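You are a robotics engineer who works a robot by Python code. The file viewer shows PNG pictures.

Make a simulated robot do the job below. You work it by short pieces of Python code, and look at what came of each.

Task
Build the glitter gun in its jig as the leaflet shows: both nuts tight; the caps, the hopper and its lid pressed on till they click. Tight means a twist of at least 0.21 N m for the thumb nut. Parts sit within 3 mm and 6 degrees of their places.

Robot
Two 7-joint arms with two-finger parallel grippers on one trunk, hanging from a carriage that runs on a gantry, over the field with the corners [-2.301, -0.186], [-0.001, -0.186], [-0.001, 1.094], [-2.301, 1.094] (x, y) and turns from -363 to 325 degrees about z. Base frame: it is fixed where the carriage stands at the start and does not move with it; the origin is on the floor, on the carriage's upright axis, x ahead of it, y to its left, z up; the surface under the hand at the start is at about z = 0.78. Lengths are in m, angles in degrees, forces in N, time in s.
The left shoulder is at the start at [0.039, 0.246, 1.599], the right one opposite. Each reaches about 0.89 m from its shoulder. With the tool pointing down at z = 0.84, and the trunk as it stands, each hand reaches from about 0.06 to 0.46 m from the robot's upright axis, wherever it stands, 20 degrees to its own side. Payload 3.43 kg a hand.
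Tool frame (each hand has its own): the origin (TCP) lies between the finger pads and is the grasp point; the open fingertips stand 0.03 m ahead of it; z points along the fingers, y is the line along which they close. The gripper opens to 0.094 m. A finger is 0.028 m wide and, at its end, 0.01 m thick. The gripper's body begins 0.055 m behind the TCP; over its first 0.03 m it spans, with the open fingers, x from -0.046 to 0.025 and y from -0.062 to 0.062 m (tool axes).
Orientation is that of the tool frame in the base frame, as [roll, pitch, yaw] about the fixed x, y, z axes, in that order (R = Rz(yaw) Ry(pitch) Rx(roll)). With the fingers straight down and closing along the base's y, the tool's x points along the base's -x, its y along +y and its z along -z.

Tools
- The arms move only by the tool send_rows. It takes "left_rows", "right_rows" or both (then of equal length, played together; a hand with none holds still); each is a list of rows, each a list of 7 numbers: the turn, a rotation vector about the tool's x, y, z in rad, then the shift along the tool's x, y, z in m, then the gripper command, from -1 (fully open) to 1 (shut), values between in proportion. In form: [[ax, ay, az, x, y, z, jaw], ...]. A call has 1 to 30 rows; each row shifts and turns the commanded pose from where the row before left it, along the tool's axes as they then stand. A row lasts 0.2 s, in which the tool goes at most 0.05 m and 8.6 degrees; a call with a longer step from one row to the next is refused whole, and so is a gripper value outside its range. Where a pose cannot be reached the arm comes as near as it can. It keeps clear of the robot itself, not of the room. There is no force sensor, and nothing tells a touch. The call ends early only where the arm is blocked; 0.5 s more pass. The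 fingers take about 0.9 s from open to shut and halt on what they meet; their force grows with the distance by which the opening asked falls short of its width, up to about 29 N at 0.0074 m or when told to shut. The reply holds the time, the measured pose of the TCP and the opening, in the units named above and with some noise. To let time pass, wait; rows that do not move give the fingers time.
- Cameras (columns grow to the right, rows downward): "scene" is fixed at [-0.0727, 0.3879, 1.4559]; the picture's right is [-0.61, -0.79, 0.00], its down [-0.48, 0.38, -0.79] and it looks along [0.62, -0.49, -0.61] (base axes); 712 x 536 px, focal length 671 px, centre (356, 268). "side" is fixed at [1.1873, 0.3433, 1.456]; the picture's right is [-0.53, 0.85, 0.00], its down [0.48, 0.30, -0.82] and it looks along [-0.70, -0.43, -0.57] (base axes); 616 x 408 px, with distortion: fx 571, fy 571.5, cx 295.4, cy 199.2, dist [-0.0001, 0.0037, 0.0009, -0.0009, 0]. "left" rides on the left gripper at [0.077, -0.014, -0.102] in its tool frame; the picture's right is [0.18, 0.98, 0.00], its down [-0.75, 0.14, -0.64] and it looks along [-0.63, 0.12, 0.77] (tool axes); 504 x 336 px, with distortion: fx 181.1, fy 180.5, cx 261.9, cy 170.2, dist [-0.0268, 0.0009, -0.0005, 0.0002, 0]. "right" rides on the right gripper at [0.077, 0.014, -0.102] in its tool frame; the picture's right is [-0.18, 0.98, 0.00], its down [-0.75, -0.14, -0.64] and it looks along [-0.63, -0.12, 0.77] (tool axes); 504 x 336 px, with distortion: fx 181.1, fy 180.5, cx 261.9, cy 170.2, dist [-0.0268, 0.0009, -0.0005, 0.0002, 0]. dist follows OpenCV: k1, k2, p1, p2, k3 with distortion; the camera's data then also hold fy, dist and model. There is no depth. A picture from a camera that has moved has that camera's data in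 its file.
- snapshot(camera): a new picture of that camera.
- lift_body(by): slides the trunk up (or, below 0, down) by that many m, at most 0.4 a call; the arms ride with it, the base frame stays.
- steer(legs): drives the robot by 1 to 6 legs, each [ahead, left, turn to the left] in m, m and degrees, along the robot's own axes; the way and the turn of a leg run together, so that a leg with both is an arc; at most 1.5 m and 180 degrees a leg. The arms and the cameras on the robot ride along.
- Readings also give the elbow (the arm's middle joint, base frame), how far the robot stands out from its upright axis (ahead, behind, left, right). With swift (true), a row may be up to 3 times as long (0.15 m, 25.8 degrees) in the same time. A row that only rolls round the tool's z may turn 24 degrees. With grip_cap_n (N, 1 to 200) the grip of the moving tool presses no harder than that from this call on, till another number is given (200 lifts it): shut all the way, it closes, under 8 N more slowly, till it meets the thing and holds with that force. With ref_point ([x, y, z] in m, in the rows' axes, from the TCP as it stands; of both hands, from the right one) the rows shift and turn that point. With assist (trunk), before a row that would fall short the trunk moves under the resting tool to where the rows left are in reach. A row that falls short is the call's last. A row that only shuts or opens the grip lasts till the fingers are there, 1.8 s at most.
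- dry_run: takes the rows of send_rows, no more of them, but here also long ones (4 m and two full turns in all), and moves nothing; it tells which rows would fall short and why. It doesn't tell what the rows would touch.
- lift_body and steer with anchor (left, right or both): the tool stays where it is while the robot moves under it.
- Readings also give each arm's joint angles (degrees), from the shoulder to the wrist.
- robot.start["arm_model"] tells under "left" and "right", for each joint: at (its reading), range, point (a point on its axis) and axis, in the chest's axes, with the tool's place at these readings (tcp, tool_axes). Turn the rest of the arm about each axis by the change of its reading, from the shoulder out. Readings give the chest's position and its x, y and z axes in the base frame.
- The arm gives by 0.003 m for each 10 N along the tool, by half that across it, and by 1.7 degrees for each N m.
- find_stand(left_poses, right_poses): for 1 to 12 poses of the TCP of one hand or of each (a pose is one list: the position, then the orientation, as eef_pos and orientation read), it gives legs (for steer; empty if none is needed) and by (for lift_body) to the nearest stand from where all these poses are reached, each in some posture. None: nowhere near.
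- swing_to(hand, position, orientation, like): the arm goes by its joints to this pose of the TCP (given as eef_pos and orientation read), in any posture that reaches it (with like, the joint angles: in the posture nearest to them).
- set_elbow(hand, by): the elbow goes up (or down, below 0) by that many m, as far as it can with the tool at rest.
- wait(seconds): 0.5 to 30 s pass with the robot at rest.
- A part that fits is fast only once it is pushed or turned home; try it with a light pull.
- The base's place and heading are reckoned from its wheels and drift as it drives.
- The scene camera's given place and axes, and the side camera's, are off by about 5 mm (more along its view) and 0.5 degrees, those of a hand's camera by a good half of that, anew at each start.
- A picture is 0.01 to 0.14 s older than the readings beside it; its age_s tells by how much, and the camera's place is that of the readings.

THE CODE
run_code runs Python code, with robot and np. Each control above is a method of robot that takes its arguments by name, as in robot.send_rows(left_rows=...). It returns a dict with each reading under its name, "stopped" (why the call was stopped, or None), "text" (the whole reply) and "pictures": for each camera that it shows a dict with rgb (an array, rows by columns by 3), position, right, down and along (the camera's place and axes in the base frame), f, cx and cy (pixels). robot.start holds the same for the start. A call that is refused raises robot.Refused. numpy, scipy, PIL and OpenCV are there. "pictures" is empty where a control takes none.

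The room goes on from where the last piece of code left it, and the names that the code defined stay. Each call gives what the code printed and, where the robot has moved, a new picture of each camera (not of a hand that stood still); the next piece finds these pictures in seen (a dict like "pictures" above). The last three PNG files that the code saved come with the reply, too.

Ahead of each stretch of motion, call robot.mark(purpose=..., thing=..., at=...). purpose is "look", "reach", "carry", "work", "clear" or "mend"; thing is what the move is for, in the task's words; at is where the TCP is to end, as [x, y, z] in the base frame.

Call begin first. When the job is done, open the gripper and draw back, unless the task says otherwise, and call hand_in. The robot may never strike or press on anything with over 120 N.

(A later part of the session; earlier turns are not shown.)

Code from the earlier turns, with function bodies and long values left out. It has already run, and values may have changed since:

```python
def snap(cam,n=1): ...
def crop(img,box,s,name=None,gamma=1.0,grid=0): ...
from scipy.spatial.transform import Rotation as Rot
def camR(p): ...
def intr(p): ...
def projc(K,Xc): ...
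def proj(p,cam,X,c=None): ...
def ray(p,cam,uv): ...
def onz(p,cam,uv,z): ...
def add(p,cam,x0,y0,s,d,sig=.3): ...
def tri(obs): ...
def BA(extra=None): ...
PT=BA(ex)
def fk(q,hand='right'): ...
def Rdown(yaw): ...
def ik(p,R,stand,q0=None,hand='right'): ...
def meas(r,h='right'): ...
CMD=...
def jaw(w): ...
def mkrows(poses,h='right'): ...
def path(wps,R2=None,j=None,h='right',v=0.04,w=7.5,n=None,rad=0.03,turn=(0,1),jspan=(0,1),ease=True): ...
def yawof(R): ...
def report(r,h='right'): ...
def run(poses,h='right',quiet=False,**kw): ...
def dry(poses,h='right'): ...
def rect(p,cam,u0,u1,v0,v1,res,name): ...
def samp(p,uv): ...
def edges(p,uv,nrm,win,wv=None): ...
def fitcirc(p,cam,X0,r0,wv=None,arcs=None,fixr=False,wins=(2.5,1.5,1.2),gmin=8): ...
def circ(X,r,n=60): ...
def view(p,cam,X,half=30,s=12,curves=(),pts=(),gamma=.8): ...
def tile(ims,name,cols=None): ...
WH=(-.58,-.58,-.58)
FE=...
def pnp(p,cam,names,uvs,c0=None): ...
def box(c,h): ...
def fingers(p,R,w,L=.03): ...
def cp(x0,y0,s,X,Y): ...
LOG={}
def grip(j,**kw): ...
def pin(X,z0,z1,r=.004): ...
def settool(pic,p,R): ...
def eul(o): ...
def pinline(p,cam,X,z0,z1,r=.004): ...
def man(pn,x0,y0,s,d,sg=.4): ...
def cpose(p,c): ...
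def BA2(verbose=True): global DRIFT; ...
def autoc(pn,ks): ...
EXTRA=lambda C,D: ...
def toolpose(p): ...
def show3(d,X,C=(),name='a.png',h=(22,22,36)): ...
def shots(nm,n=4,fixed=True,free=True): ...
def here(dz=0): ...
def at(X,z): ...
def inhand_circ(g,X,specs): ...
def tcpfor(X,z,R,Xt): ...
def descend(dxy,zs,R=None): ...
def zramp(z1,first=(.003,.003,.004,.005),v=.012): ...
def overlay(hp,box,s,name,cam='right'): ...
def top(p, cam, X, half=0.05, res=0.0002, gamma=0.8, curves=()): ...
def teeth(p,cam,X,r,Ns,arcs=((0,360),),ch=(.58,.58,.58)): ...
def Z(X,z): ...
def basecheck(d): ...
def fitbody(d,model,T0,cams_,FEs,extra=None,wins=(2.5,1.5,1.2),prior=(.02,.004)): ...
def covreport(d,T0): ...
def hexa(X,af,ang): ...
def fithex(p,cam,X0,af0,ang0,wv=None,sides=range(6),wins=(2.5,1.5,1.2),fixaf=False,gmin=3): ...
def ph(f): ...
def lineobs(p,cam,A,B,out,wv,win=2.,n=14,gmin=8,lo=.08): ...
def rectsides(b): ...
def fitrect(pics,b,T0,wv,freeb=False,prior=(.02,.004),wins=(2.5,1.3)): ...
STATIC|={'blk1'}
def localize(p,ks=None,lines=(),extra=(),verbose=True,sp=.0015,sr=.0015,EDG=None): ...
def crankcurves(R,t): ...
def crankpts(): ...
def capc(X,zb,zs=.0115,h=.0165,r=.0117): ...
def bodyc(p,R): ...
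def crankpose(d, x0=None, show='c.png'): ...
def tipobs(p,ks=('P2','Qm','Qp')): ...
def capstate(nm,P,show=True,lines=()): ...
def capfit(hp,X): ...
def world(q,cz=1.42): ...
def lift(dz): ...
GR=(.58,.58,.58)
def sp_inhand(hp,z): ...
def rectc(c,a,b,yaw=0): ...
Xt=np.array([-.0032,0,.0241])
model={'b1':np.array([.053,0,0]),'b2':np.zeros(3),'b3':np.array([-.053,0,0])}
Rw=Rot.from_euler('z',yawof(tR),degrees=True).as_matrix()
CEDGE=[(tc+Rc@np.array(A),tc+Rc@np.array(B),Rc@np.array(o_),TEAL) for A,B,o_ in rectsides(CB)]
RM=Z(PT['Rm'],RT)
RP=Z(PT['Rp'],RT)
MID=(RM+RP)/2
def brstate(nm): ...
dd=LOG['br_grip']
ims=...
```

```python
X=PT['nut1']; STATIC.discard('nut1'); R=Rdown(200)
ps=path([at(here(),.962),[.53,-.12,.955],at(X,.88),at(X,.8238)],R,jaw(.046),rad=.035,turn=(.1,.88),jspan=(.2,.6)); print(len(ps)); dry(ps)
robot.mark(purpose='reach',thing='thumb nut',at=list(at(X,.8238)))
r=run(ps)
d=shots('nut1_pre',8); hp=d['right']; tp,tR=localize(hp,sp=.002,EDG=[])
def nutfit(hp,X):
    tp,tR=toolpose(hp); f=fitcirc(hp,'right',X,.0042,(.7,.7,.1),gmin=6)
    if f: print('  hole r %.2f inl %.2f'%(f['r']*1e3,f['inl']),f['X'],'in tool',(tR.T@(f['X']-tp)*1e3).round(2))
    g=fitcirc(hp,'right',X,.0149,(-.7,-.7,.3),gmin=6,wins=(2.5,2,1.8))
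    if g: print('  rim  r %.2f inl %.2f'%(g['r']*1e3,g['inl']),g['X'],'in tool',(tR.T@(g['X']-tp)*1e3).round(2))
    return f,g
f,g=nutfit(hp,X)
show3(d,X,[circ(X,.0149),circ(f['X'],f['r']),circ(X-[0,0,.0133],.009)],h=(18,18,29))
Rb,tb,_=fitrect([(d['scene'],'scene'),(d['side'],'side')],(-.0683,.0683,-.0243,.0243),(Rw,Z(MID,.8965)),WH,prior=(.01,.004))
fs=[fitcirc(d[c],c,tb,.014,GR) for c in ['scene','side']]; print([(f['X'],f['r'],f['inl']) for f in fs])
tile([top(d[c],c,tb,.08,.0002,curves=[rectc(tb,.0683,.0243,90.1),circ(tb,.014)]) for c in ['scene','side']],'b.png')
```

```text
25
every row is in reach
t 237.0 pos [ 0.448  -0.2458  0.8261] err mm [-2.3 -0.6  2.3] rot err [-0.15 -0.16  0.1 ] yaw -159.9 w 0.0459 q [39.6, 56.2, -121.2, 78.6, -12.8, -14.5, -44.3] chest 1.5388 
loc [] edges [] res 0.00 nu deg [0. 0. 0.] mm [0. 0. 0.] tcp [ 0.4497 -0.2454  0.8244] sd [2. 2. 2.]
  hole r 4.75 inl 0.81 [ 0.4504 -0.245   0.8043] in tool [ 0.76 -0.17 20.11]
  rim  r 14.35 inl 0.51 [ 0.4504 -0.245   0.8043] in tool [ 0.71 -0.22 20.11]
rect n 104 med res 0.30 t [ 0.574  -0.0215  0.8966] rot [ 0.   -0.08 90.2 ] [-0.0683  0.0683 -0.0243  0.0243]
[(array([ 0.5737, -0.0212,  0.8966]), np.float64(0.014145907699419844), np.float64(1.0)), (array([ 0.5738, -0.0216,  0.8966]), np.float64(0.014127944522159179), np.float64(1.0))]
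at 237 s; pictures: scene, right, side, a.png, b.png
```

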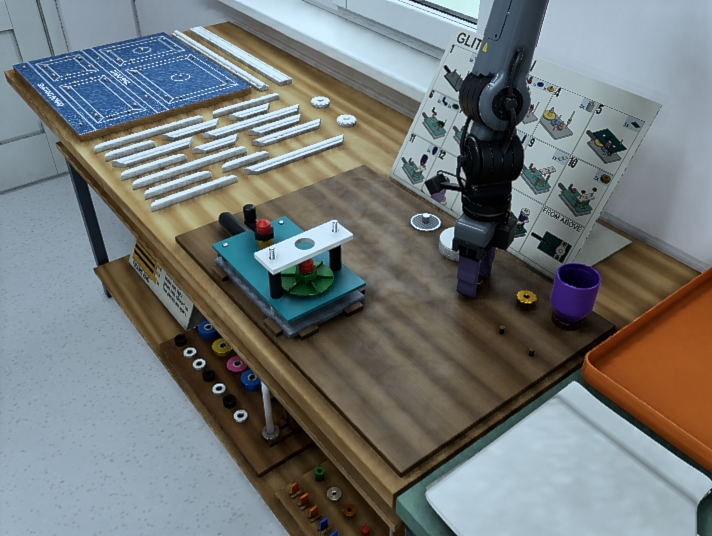

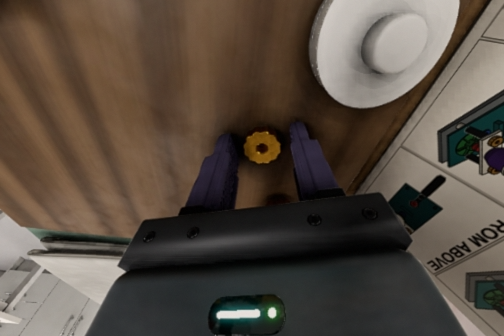

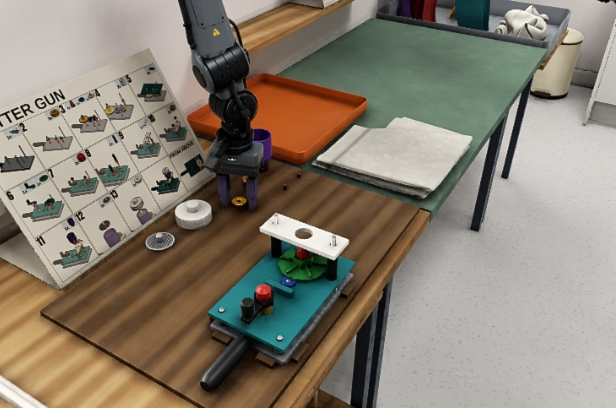

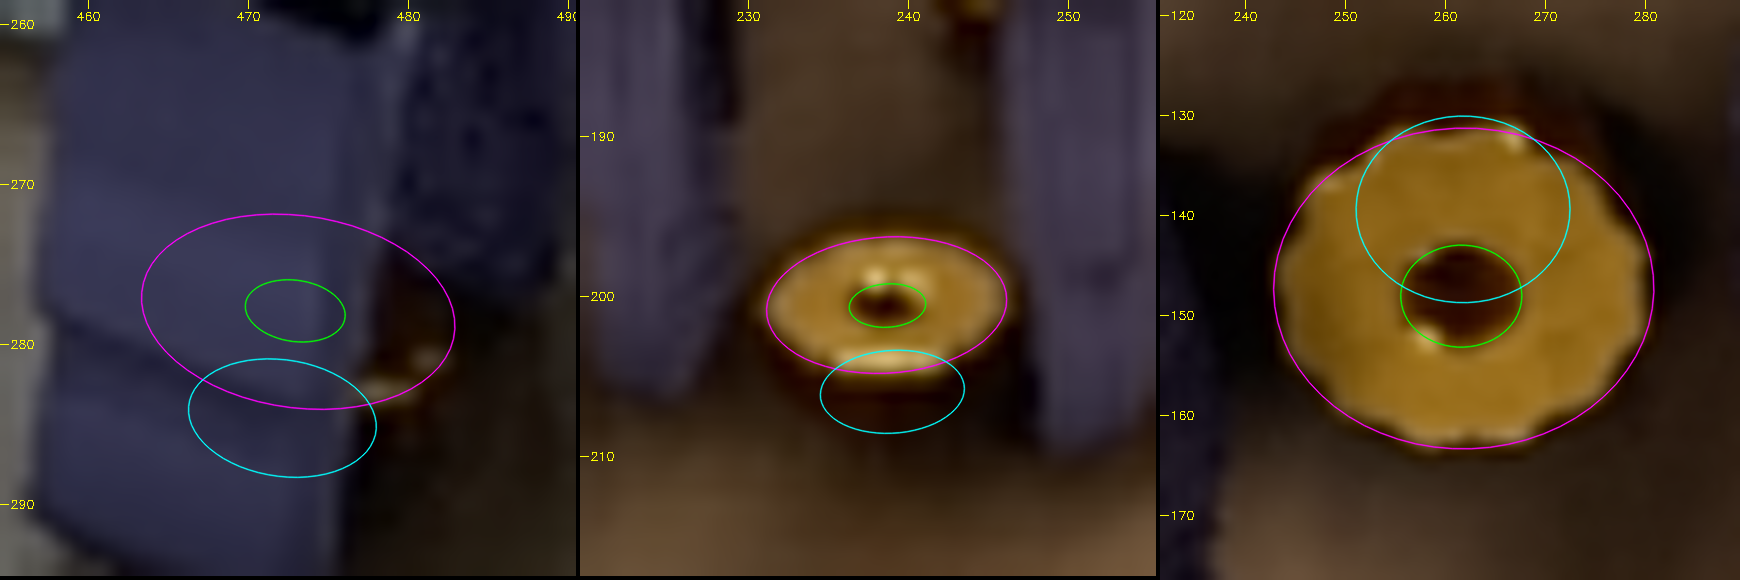

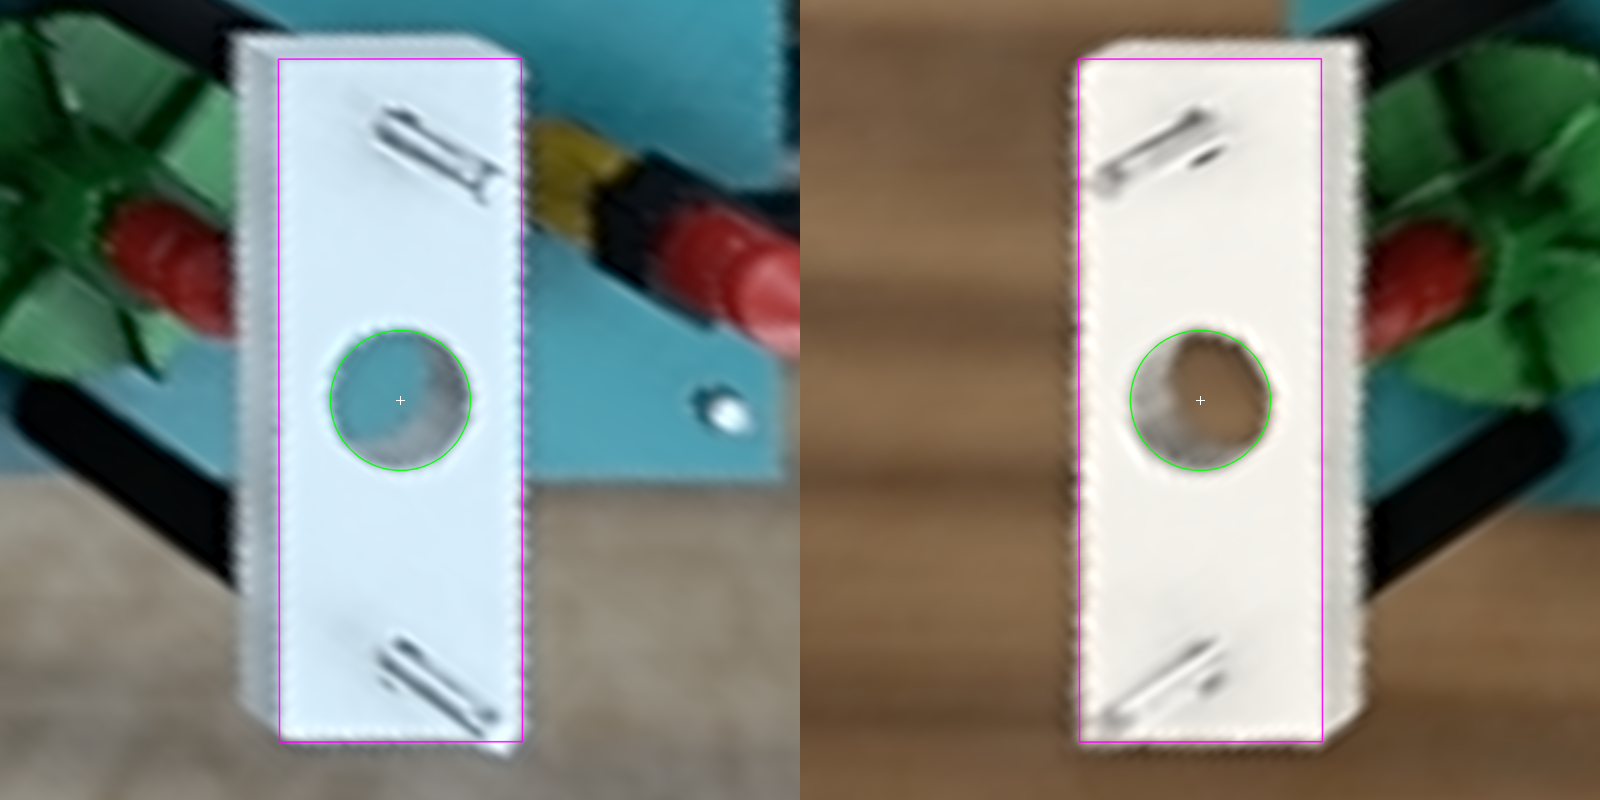

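```python
BR_R,BR_t=Rot.from_euler('z',90.2,degrees=True).as_matrix(),np.array([.5739,-.0214,.8966])
BB=(-.0683,.0683,-.0243,.0243)
BEDGE=[(BR_t+BR_R@np.array(A),BR_t+BR_R@np.array(B),BR_R@np.array(o_),WH) for A,B,o_ in rectsides(BB)]
PT['b2']=BR_t.copy(); STATIC.add('b2')
r=grip(1.0)
d=shots('nut1_grip',6,fixed=False); hp=d['right']; nutfit(hp,X)
Xt=np.array([.0007,0,.0203]); HS=.0133; R=Rdown(318)
T=tcpfor(RM,.9525,R,Xt)
ps=path([at(here(),.90),[.52,-.14,.985],at(T,.982),T],R,rad=.03,turn=(.05,.85)); print(len(ps)); dry(ps)
robot.mark(purpose='carry',thing='thumb nut',at=list(T))
r=run(ps)
def nutstate(nm,ROD,show=True):
    d=shots(nm,8); hp=d['right']; tp,tR=localize(hp,sp=.003,EDG=CEDGE+BEDGE); f,g=nutfit(hp,tp+tR@Xt)
    W=tp+tR@Xt; print(nm,'nut top',W,'bottom %.4f'%(W[2]-HS),'off',((ROD-W)[:2]*1e3).round(2),'give %.1f'%((tp[2]-here()[2])*1e3))
    if show: show3(d,W-[0,0,.008],[circ(W,.0149),circ(ROD,.0039),circ(W,.0045),circ(W-[0,0,HS],.009)],h=(18,18,29))
    return d,W
d,W=nutstate('nut1_over',RM)
```

```text
t 238.2 pos [ 0.4482 -0.2458  0.8261] err mm [-2.1 -0.6  2.3] rot err [-0.15 -0.16  0.1 ] yaw -159.9 w 0.0284 q [39.6, 56.2, -121.2, 78.6, -12.8, -14.5, -44.3] chest 1.5388 
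  hole r 5.10 inl 0.82 [ 0.4503 -0.2453  0.8043] in tool [ 0.47  0.02 20.11]
  rim  r 14.17 inl 0.40 [ 0.4504 -0.2452  0.8043] in tool [ 0.64 -0.   20.11]
26
every row is in reach
t 243.7 pos [ 0.5726 -0.0737  0.954 ] err mm [-1.8  0.8  1.5] rot err [-0.07  0.07  0.1 ] yaw -41.9 w 0.0284 q [68.3, 51.7, -121.2, 79.9, -40.3, -5.5, -153.1] chest 1.5402 
loc ['b2'] edges [10, 17, 11, 14, 17, 6, 17, 10] res 0.50 nu deg [-0.06  0.13 -0.01] mm [-0.86  0.67  1.26] tcp [ 0.5731 -0.0736  0.9541] sd [0.22 0.21 0.2 ]
  hole r 4.94 inl 0.92 [ 0.5727 -0.0734  0.9338] in tool [ 0.41  0.01 20.3 ]
  rim  r 14.05 inl 0.46 [ 0.5726 -0.0738  0.9338] in tool [ 0.25 -0.36 20.3 ]
nut1_over nut top [ 0.5725 -0.0732  0.9338] bottom 0.9205 off [ 1.38 -0.82] give 1.6
at 244 s; pictures: scene, right, side, a.png
```

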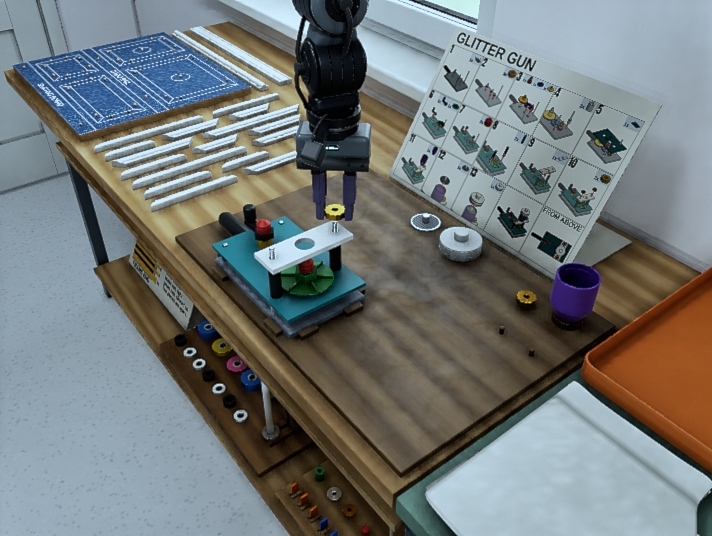

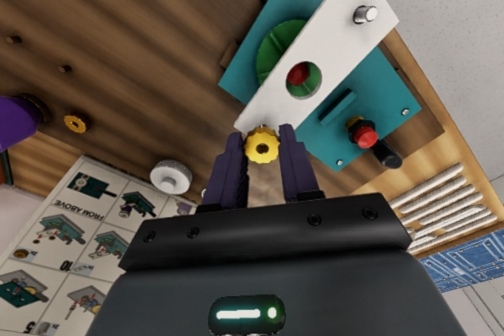

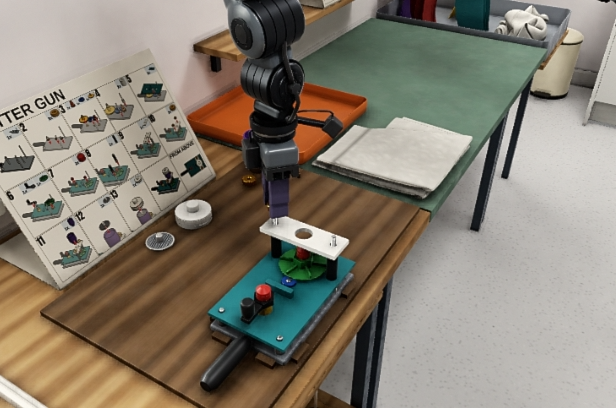

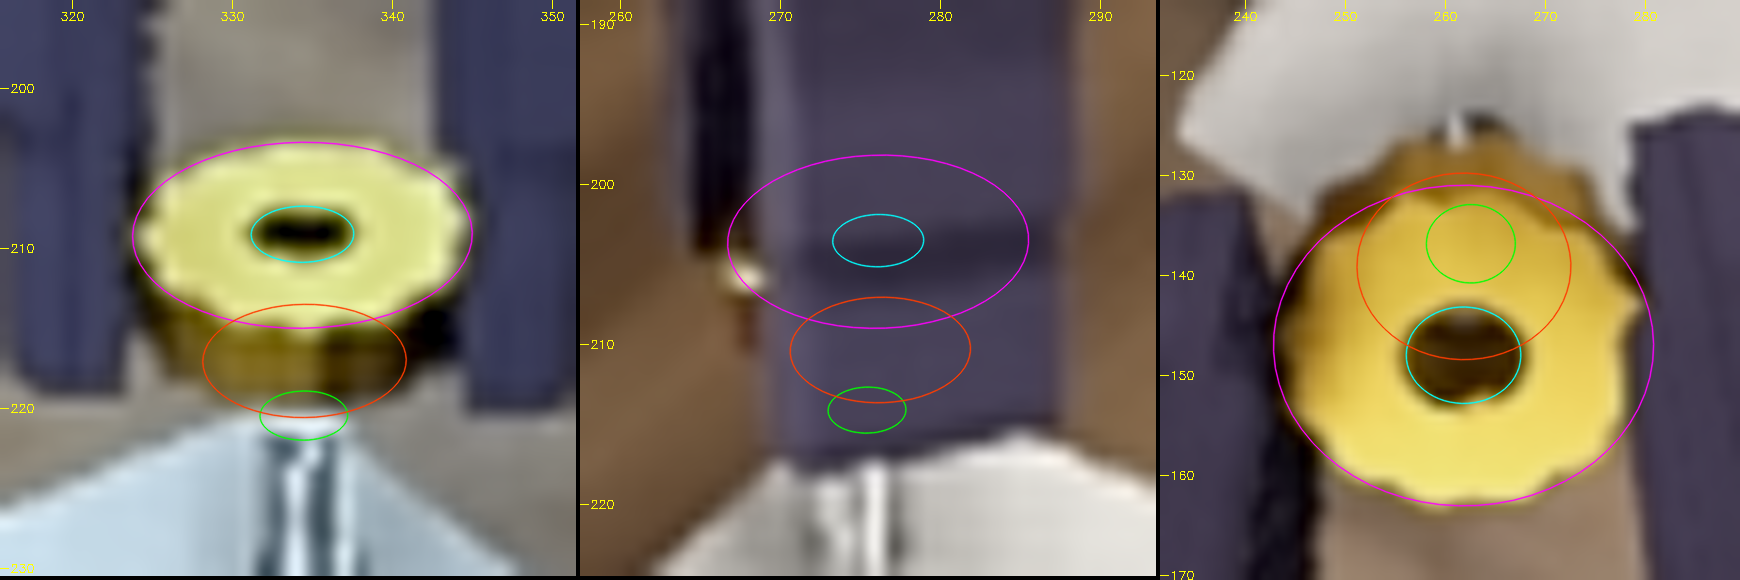

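```python
Xt=np.array([.0005,0,.0203])
r=run(descend([.0008,-.0005],[.950,.948]))
d,W=nutstate('nut1_over2',RM)
```

```text
t 244.4 pos [ 0.5725 -0.0747  0.9486] err mm [-2.7  0.3  0.6] rot err [-0.07  0.07  0.1 ] yaw -41.9 w 0.0284 q [67.7, 51.2, -121.2, 79.0, -39.7, -5.2, -153.2] chest 1.5402 
loc ['b2', 'nut2'] edges [10, 17, 10, 14, 16, 5, 17, 11] res 0.37 nu deg [-0.03  0.1  -0.06] mm [-1.46  0.56  0.83] tcp [ 0.5731 -0.0744  0.949 ] sd [0.16 0.15 0.18]
  hole r 4.92 inl 0.92 [ 0.5727 -0.0741  0.9287] in tool [ 0.41  0.03 20.3 ]
  rim  r 13.94 inl 0.38 [ 0.5727 -0.0744  0.9287] in tool [ 0.21 -0.19 20.3 ]
nut1_over2 nut top [ 0.5726 -0.0741  0.9287] bottom 0.9154 off [1.25 0.03] give 1.0
at 244 s; pictures: scene, right, side, a.png
```

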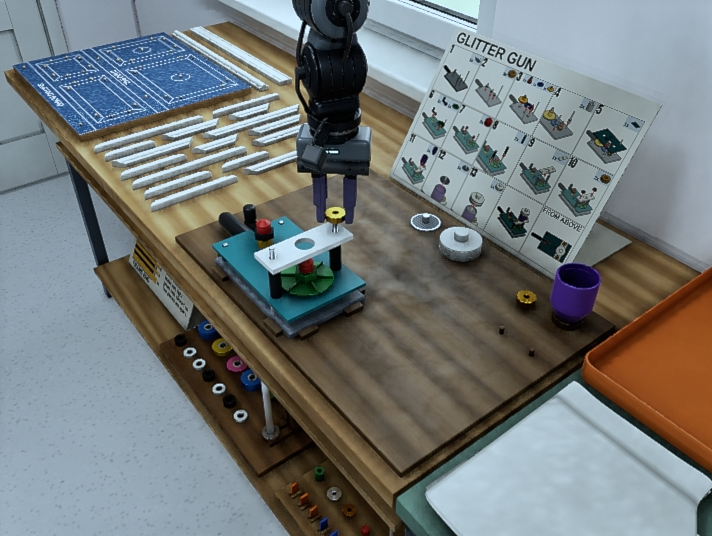

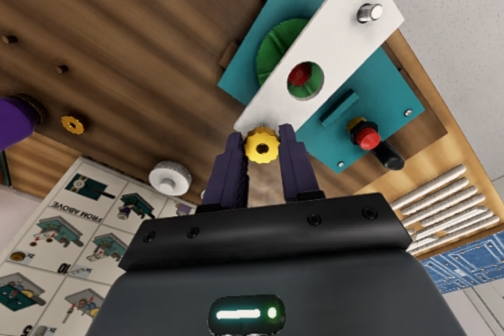

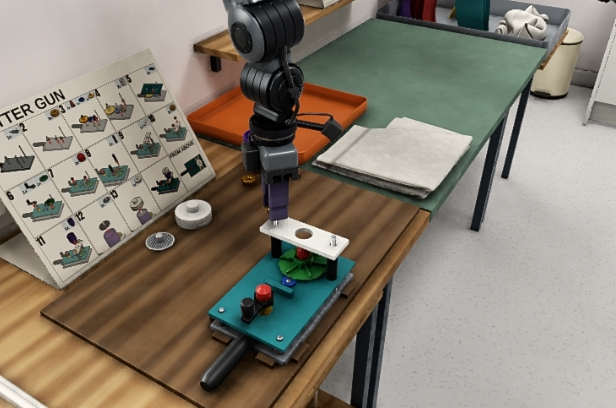

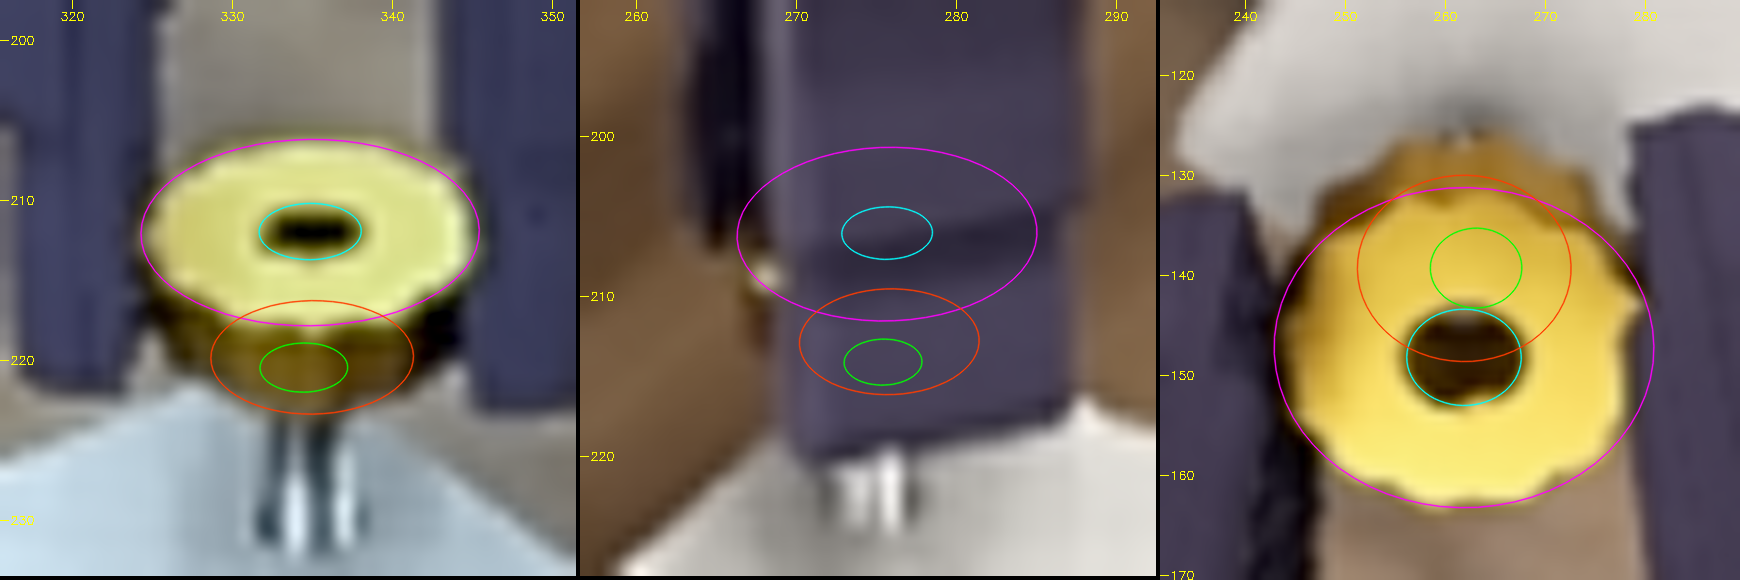

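```python
robot.mark(purpose='carry',thing='thumb nut',at=list(at(here(),.942)))
r=run(descend([.0007,0],[.9475,.946,.944,.942]))
d,W=nutstate('nut1_a',RM)
```

```text
t 245.5 pos [ 0.5743 -0.0755  0.9435] err mm [-1.6 -0.5  1.5] rot err [0.13 0.15 0.1 ] yaw -41.9 w 0.0284 q [67.0, 50.6, -121.3, 77.5, -39.1, -4.7, -153.5] chest 1.5402 
loc ['b2', 'nut2'] edges [11, 17, 10, 13, 17, 4, 16, 7] res 0.48 nu deg [-0.23  0.01 -0.08] mm [-0.51  0.67  0.94] tcp [ 0.575  -0.0745  0.9433] sd [0.15 0.22 0.2 ]
  hole r 4.88 inl 0.90 [ 0.5747 -0.0742  0.923 ] in tool [ 0.4   0.01 20.3 ]
  rim  r 13.96 inl 0.42 [ 0.5747 -0.0745  0.923 ] in tool [ 0.14 -0.19 20.3 ]
nut1_a nut top [ 0.5746 -0.0742  0.923 ] bottom 0.9097 off [-0.69  0.12] give 1.3
at 246 s; pictures: scene, right, side, a.png
```

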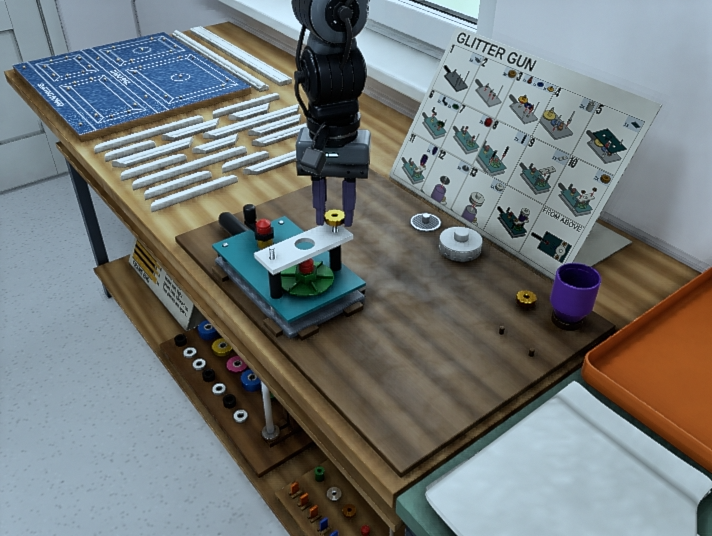

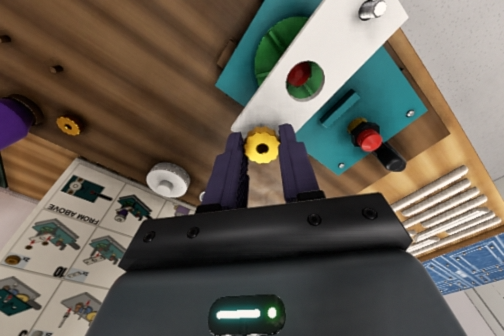

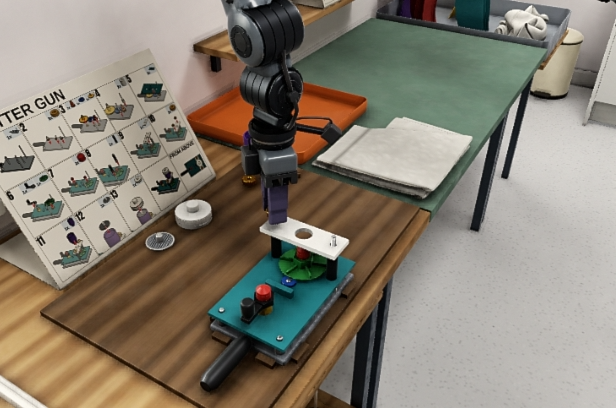

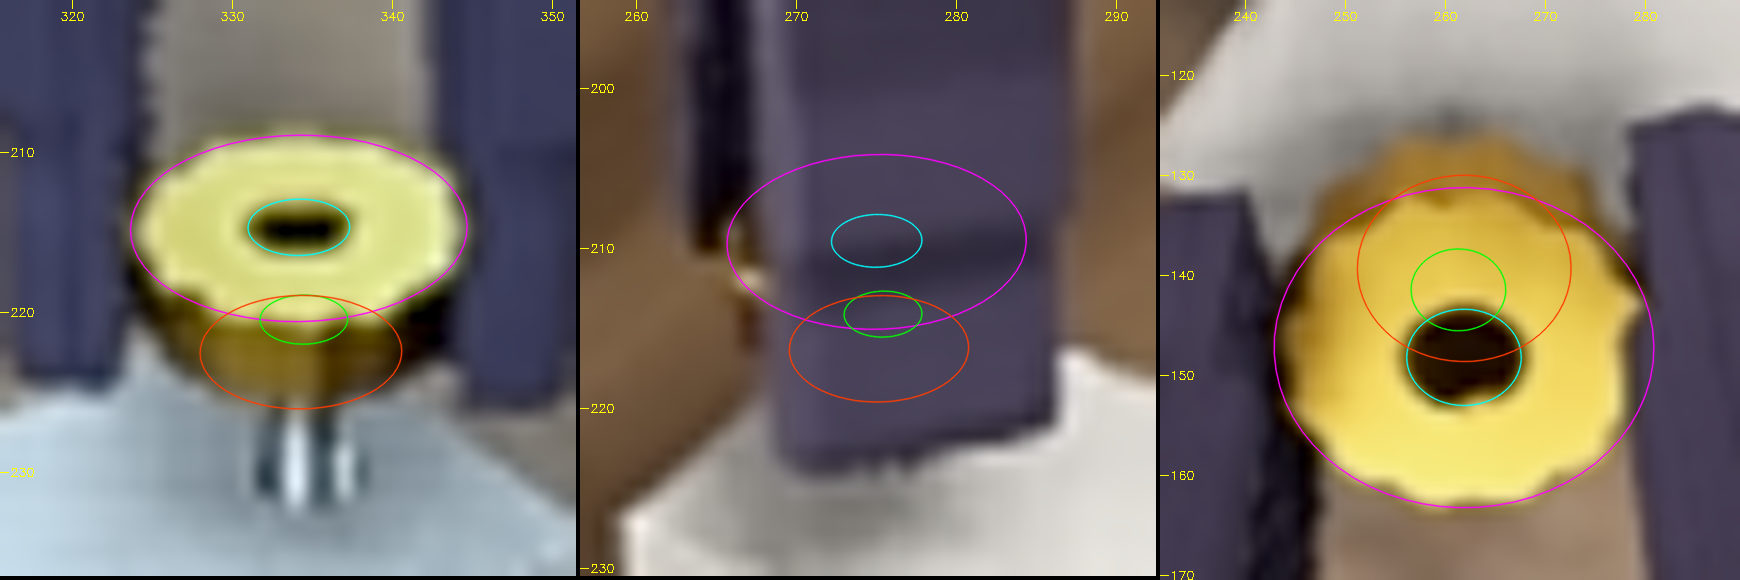

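```python
dx=-.0005
for i,z in enumerate([.9385,.935,.9315,.9285]):
    r=run(descend([dx,0],[z+.0017,z])); dx=0
    d,W=nutstate('nut1_b%d'%i,RM)
    if toolpose(d['right'])[0][2]-z>.0022: break
```

```text
t 246.3 pos [ 0.5741 -0.0756  0.9395] err mm [-1.3 -0.6  1. ] rot err [0.13 0.15 0.1 ] yaw -41.9 w 0.0284 q [66.5, 50.1, -121.3, 77.0, -38.7, -4.7, -153.5] chest 1.5402 
loc ['b2', 'nut2'] edges [12, 17, 10, 13, 16, 5, 17, 4] res 0.37 nu deg [-0.19 -0.01 -0.09] mm [-1.19  1.14  1.  ] tcp [ 0.5739 -0.074   0.9397] sd [0.14 0.16 0.18]
  hole r 5.00 inl 0.89 [ 0.5734 -0.0735  0.9194] in tool [ 0.69  0.1  20.3 ]
  rim  r 13.94 inl 0.44 [ 0.5736 -0.074   0.9194] in tool [ 0.16 -0.15 20.3 ]
nut1_b0 nut top [ 0.5735 -0.0737  0.9194] bottom 0.9061 off [ 0.42 -0.34] give 1.2
t 247.0 pos [ 0.5724 -0.0739  0.9369] err mm [-3.   1.1  1.9] rot err [0.13 0.15 0.1 ] yaw -41.9 w 0.0283 q [66.0, 49.7, -121.3, 76.3, -38.3, -4.5, -153.6] chest 1.5402 
loc ['b2'] edges [11, 17, 11, 13, 16, 4, 16, 1] res 0.41 nu deg [-0.24 -0.01 -0.05] mm [-0.58  0.41  0.59] tcp [ 0.5741 -0.0743  0.9361] sd [0.14 0.17 0.2 ]
  hole r 4.99 inl 0.82 [ 0.5737 -0.0739  0.9158] in tool [ 0.55  0.13 20.3 ]
  rim  r 13.95 inl 0.46 [ 0.5739 -0.0743  0.9158] in tool [ 0.11 -0.06 20.3 ]
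nut1_b1 nut top [ 0.5736 -0.074   0.9158] bottom 0.9025 off [ 0.23 -0.02] give 1.1
t 247.6 pos [ 0.5724 -0.0739  0.9369] err mm [-3.   1.1  5.4] rot err [0.2  0.22 0.1 ] yaw -41.9 w 0.0283 q [65.9, 49.6, -121.2, 76.2, -38.4, -4.4, -153.6] chest 1.5404 
loc ['b2'] edges [11, 17, 11, 13, 16, 4, 16, 1] res 0.45 nu deg [-0.31 -0.01 -0.09] mm [-0.48  0.42  3.15] tcp [ 0.5742 -0.0743  0.936 ] sd [0.15 0.17 0.2 ]
  hole r 4.99 inl 0.86 [ 0.5737 -0.0739  0.9157] in tool [ 0.57  0.09 20.3 ]
  rim  r 13.94 inl 0.53 [ 0.574  -0.0743  0.9157] in tool [ 0.05 -0.05 20.3 ]
nut1_b2 nut top [ 0.5737 -0.074   0.9157] bottom 0.9024 off [ 0.16 -0.02] give 4.5
at 248 s; pictures: scene, right, side, a.png
```

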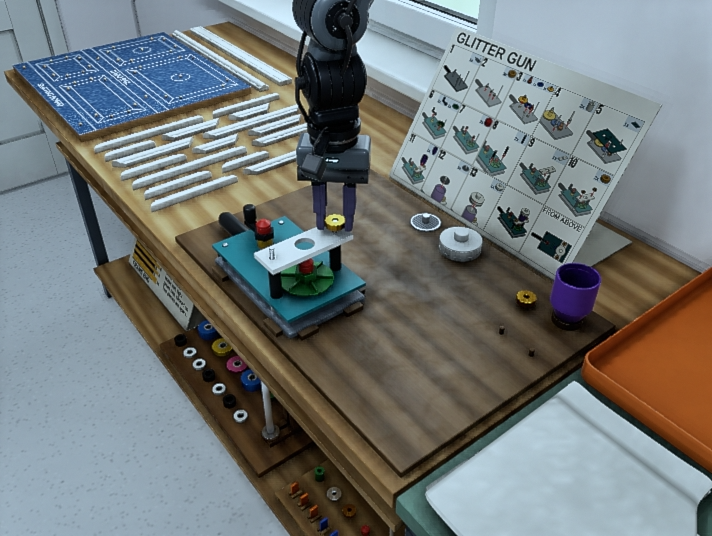

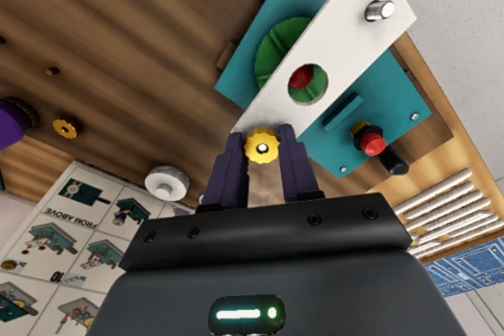

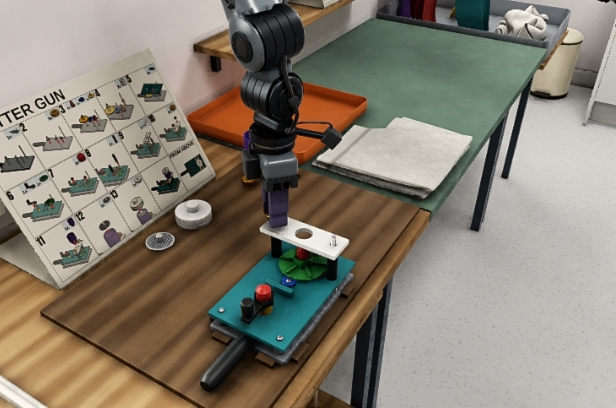

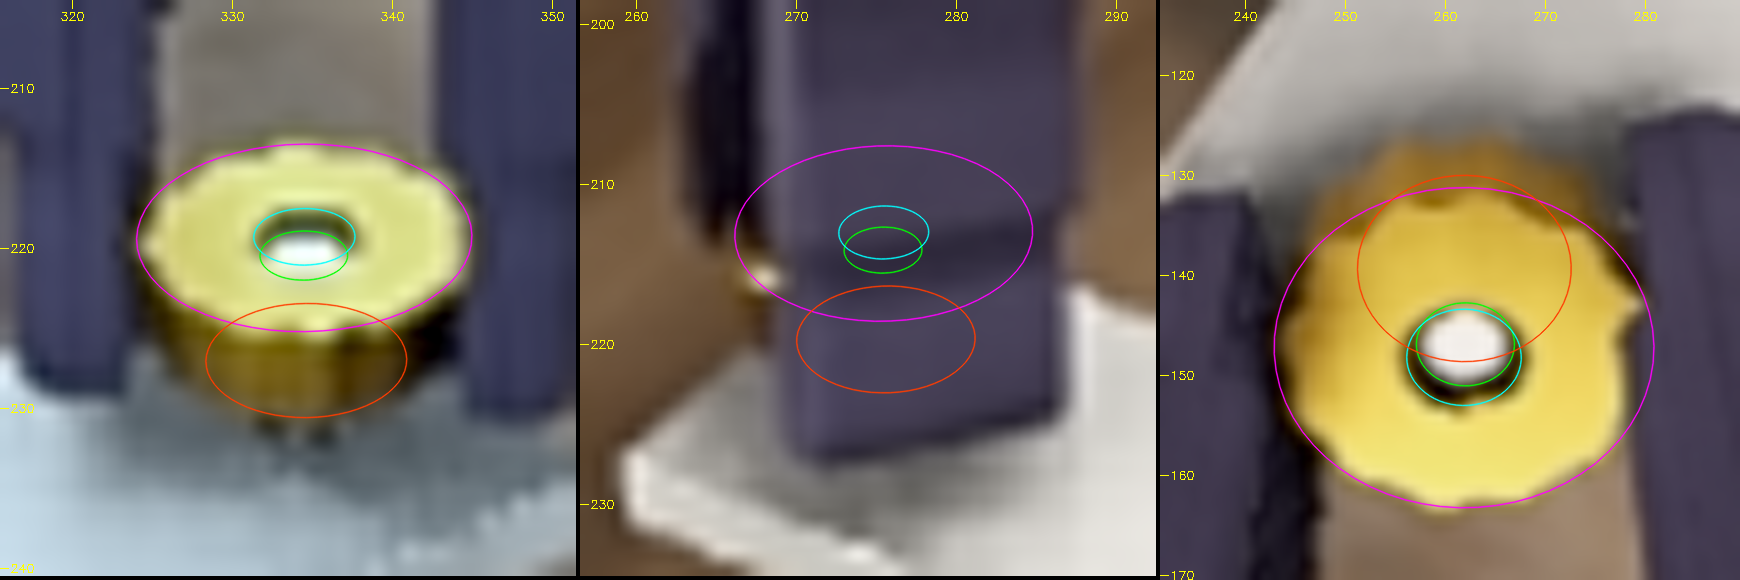

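```python
YAW=[318.]
def roll(y1,step=20.,j=None):
    p,R_,j0=CMD['right']; y0=YAW[0]; n=int(np.ceil(abs(y1-y0)/step-1e-6)); YAW[0]=y1
    return [(p,Rdown(y0+(y1-y0)*i/n),j0 if j is None else j) for i in range(1,n+1)]
robot.mark(purpose='work',thing='thumb nut',at=list(at(here(),.930)))
r=run(roll(178))
d,W=nutstate('nut1_t1',RM)
tile([crop(LOG[k]['right']['rgbf'],(234,118,290,174),10,None,.7,10) for k in ['nut1_a','nut1_b2','nut1_t1']],'b.png')
```

```text
t 249.5 pos [ 0.5716 -0.0755  0.9355] err mm [-3.8 -0.5  4. ] rot err [0.11 0.2  0.2 ] yaw 178.2 w 0.0285 q [47.2, 52.9, -88.8, 73.6, -50.3, -13.9, -27.5] chest 1.5403 
loc ['b2', 'nut2'] edges [11, 12, 2, 19, 17, 11, 9] res 0.48 nu deg [0.38 0.64 0.17] mm [-0.76  0.34  2.27] tcp [ 0.5737 -0.0748  0.9348] sd [0.17 0.18 0.24]
  hole r 5.06 inl 0.89 [ 0.5736 -0.0746  0.9145] in tool [ 0.24 -0.01 20.3 ]
  rim  r 13.74 inl 0.31 [ 0.5733 -0.0754  0.9145] in tool [-0.12  0.74 20.3 ]
nut1_t1 nut top [ 0.5739 -0.0746  0.9145] bottom 0.9012 off [-0.01  0.6 ] give 3.3
at 249 s; pictures: scene, right, side, a.png, b.png
```

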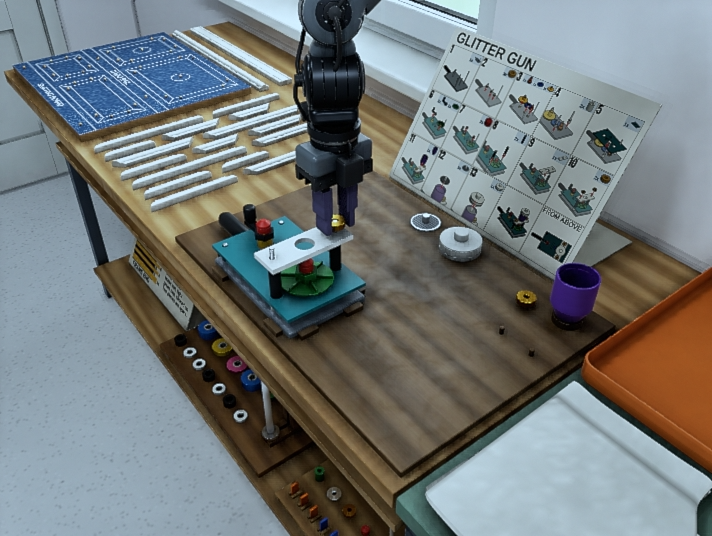

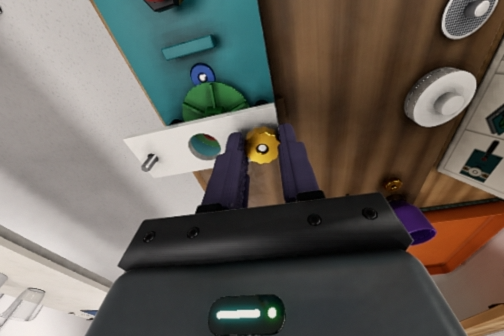

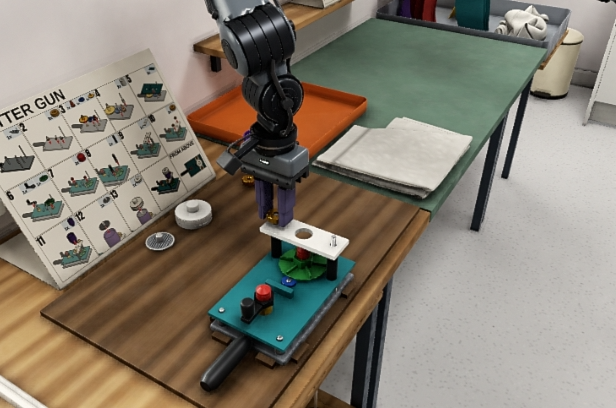

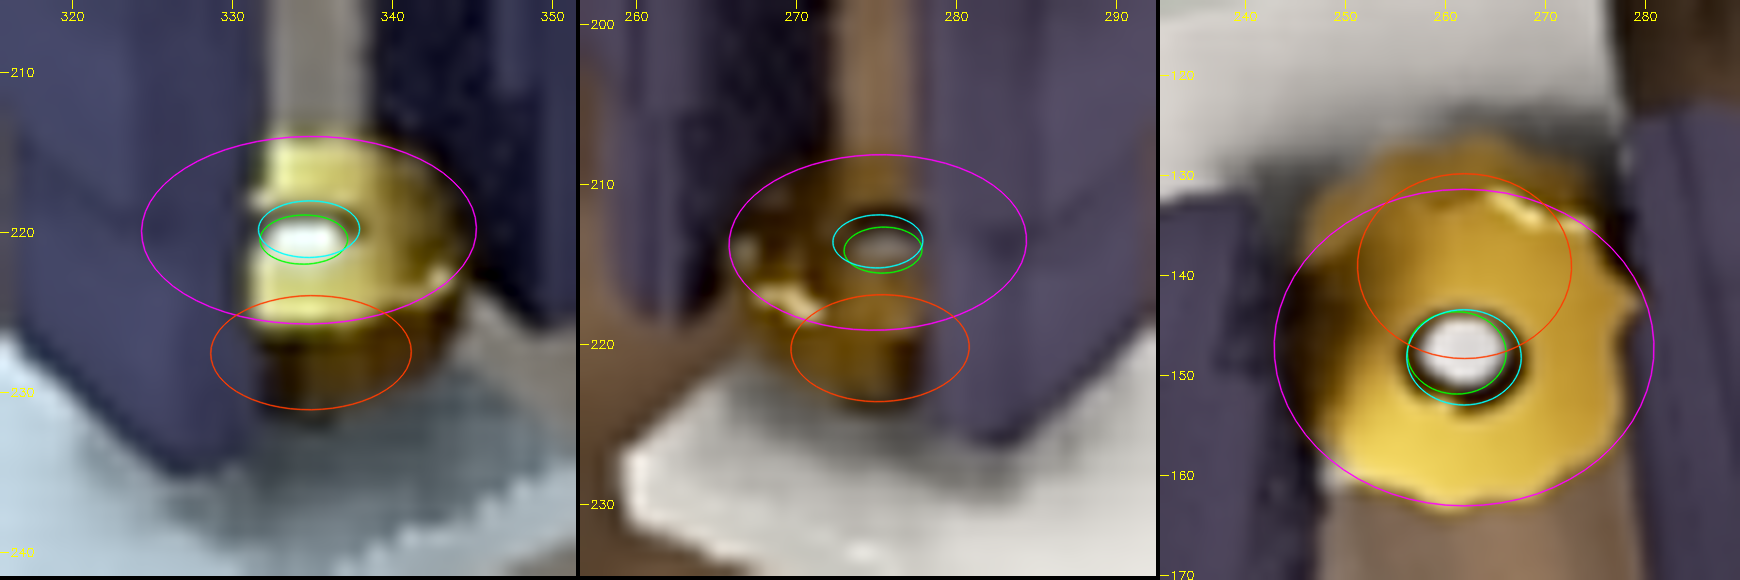

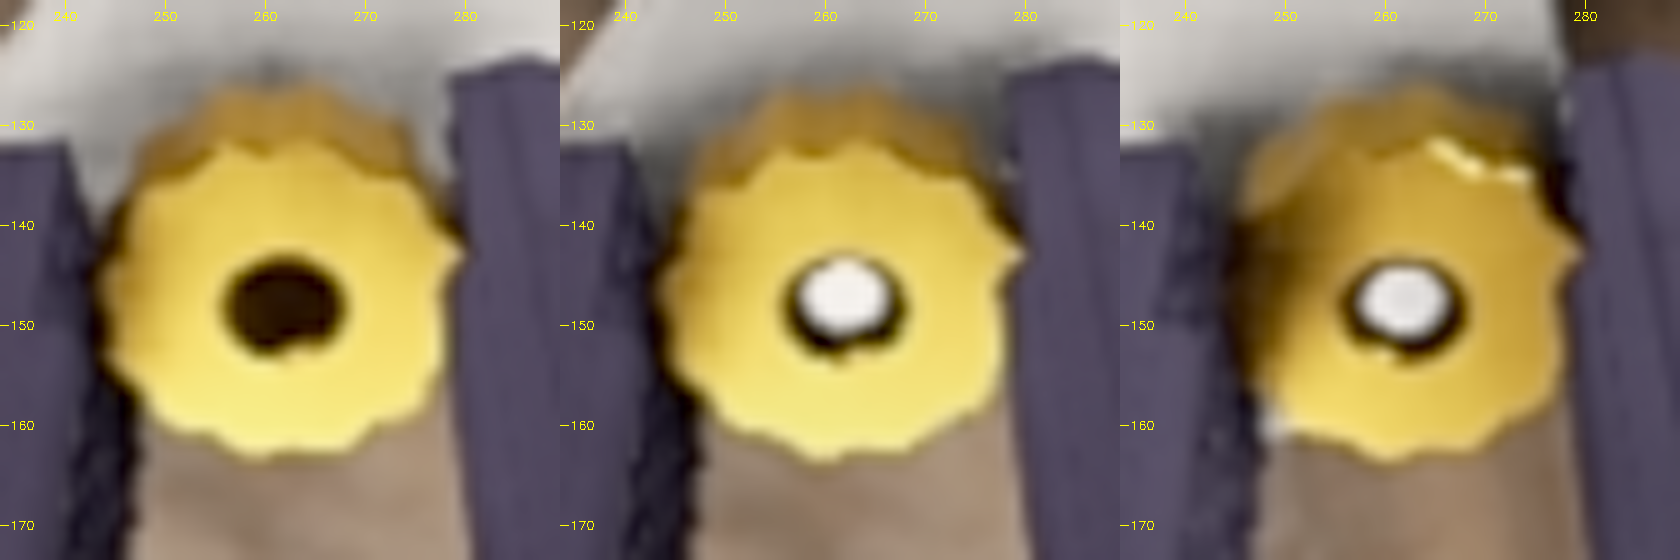

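```python
ps=roll(-12,step=21.2); dry(ps)
r=run(ps); print(r["right joints allow a turn about the tool's z of"])
d,W=nutstate('nut1_t2',RM)
```

```text
every row is in reach
t 251.6 pos [ 0.5731 -0.0741  0.9338] err mm [-2.3  0.9  2.3] rot err [ 0.  -0.   0.2] yaw -11.8 w 0.0285 q [22.3, 47.0, -43.8, 70.4, -62.2, -32.0, 144.2] chest 1.5387 
[280.0, -360.0]
loc ['b2'] edges [8, 11, 12, 19, 14, 20, 17, 11] res 0.46 nu deg [ 0.13 -0.3   0.14] mm [-1.36  0.    2.49] tcp [ 0.5735 -0.0748  0.9346] sd [0.16 0.18 0.2 ]
  hole r 5.04 inl 0.86 [ 0.5735 -0.0747  0.9143] in tool [ 0.12  0.03 20.3 ]
  rim  r 14.05 inl 0.39 [ 0.5734 -0.0747  0.9143] in tool [ 0.17  0.04 20.3 ]
nut1_t2 nut top [ 0.5731 -0.0746  0.9143] bottom 0.9010 off [0.8  0.59] give 3.1
at 252 s; pictures: scene, right, side, a.png
```

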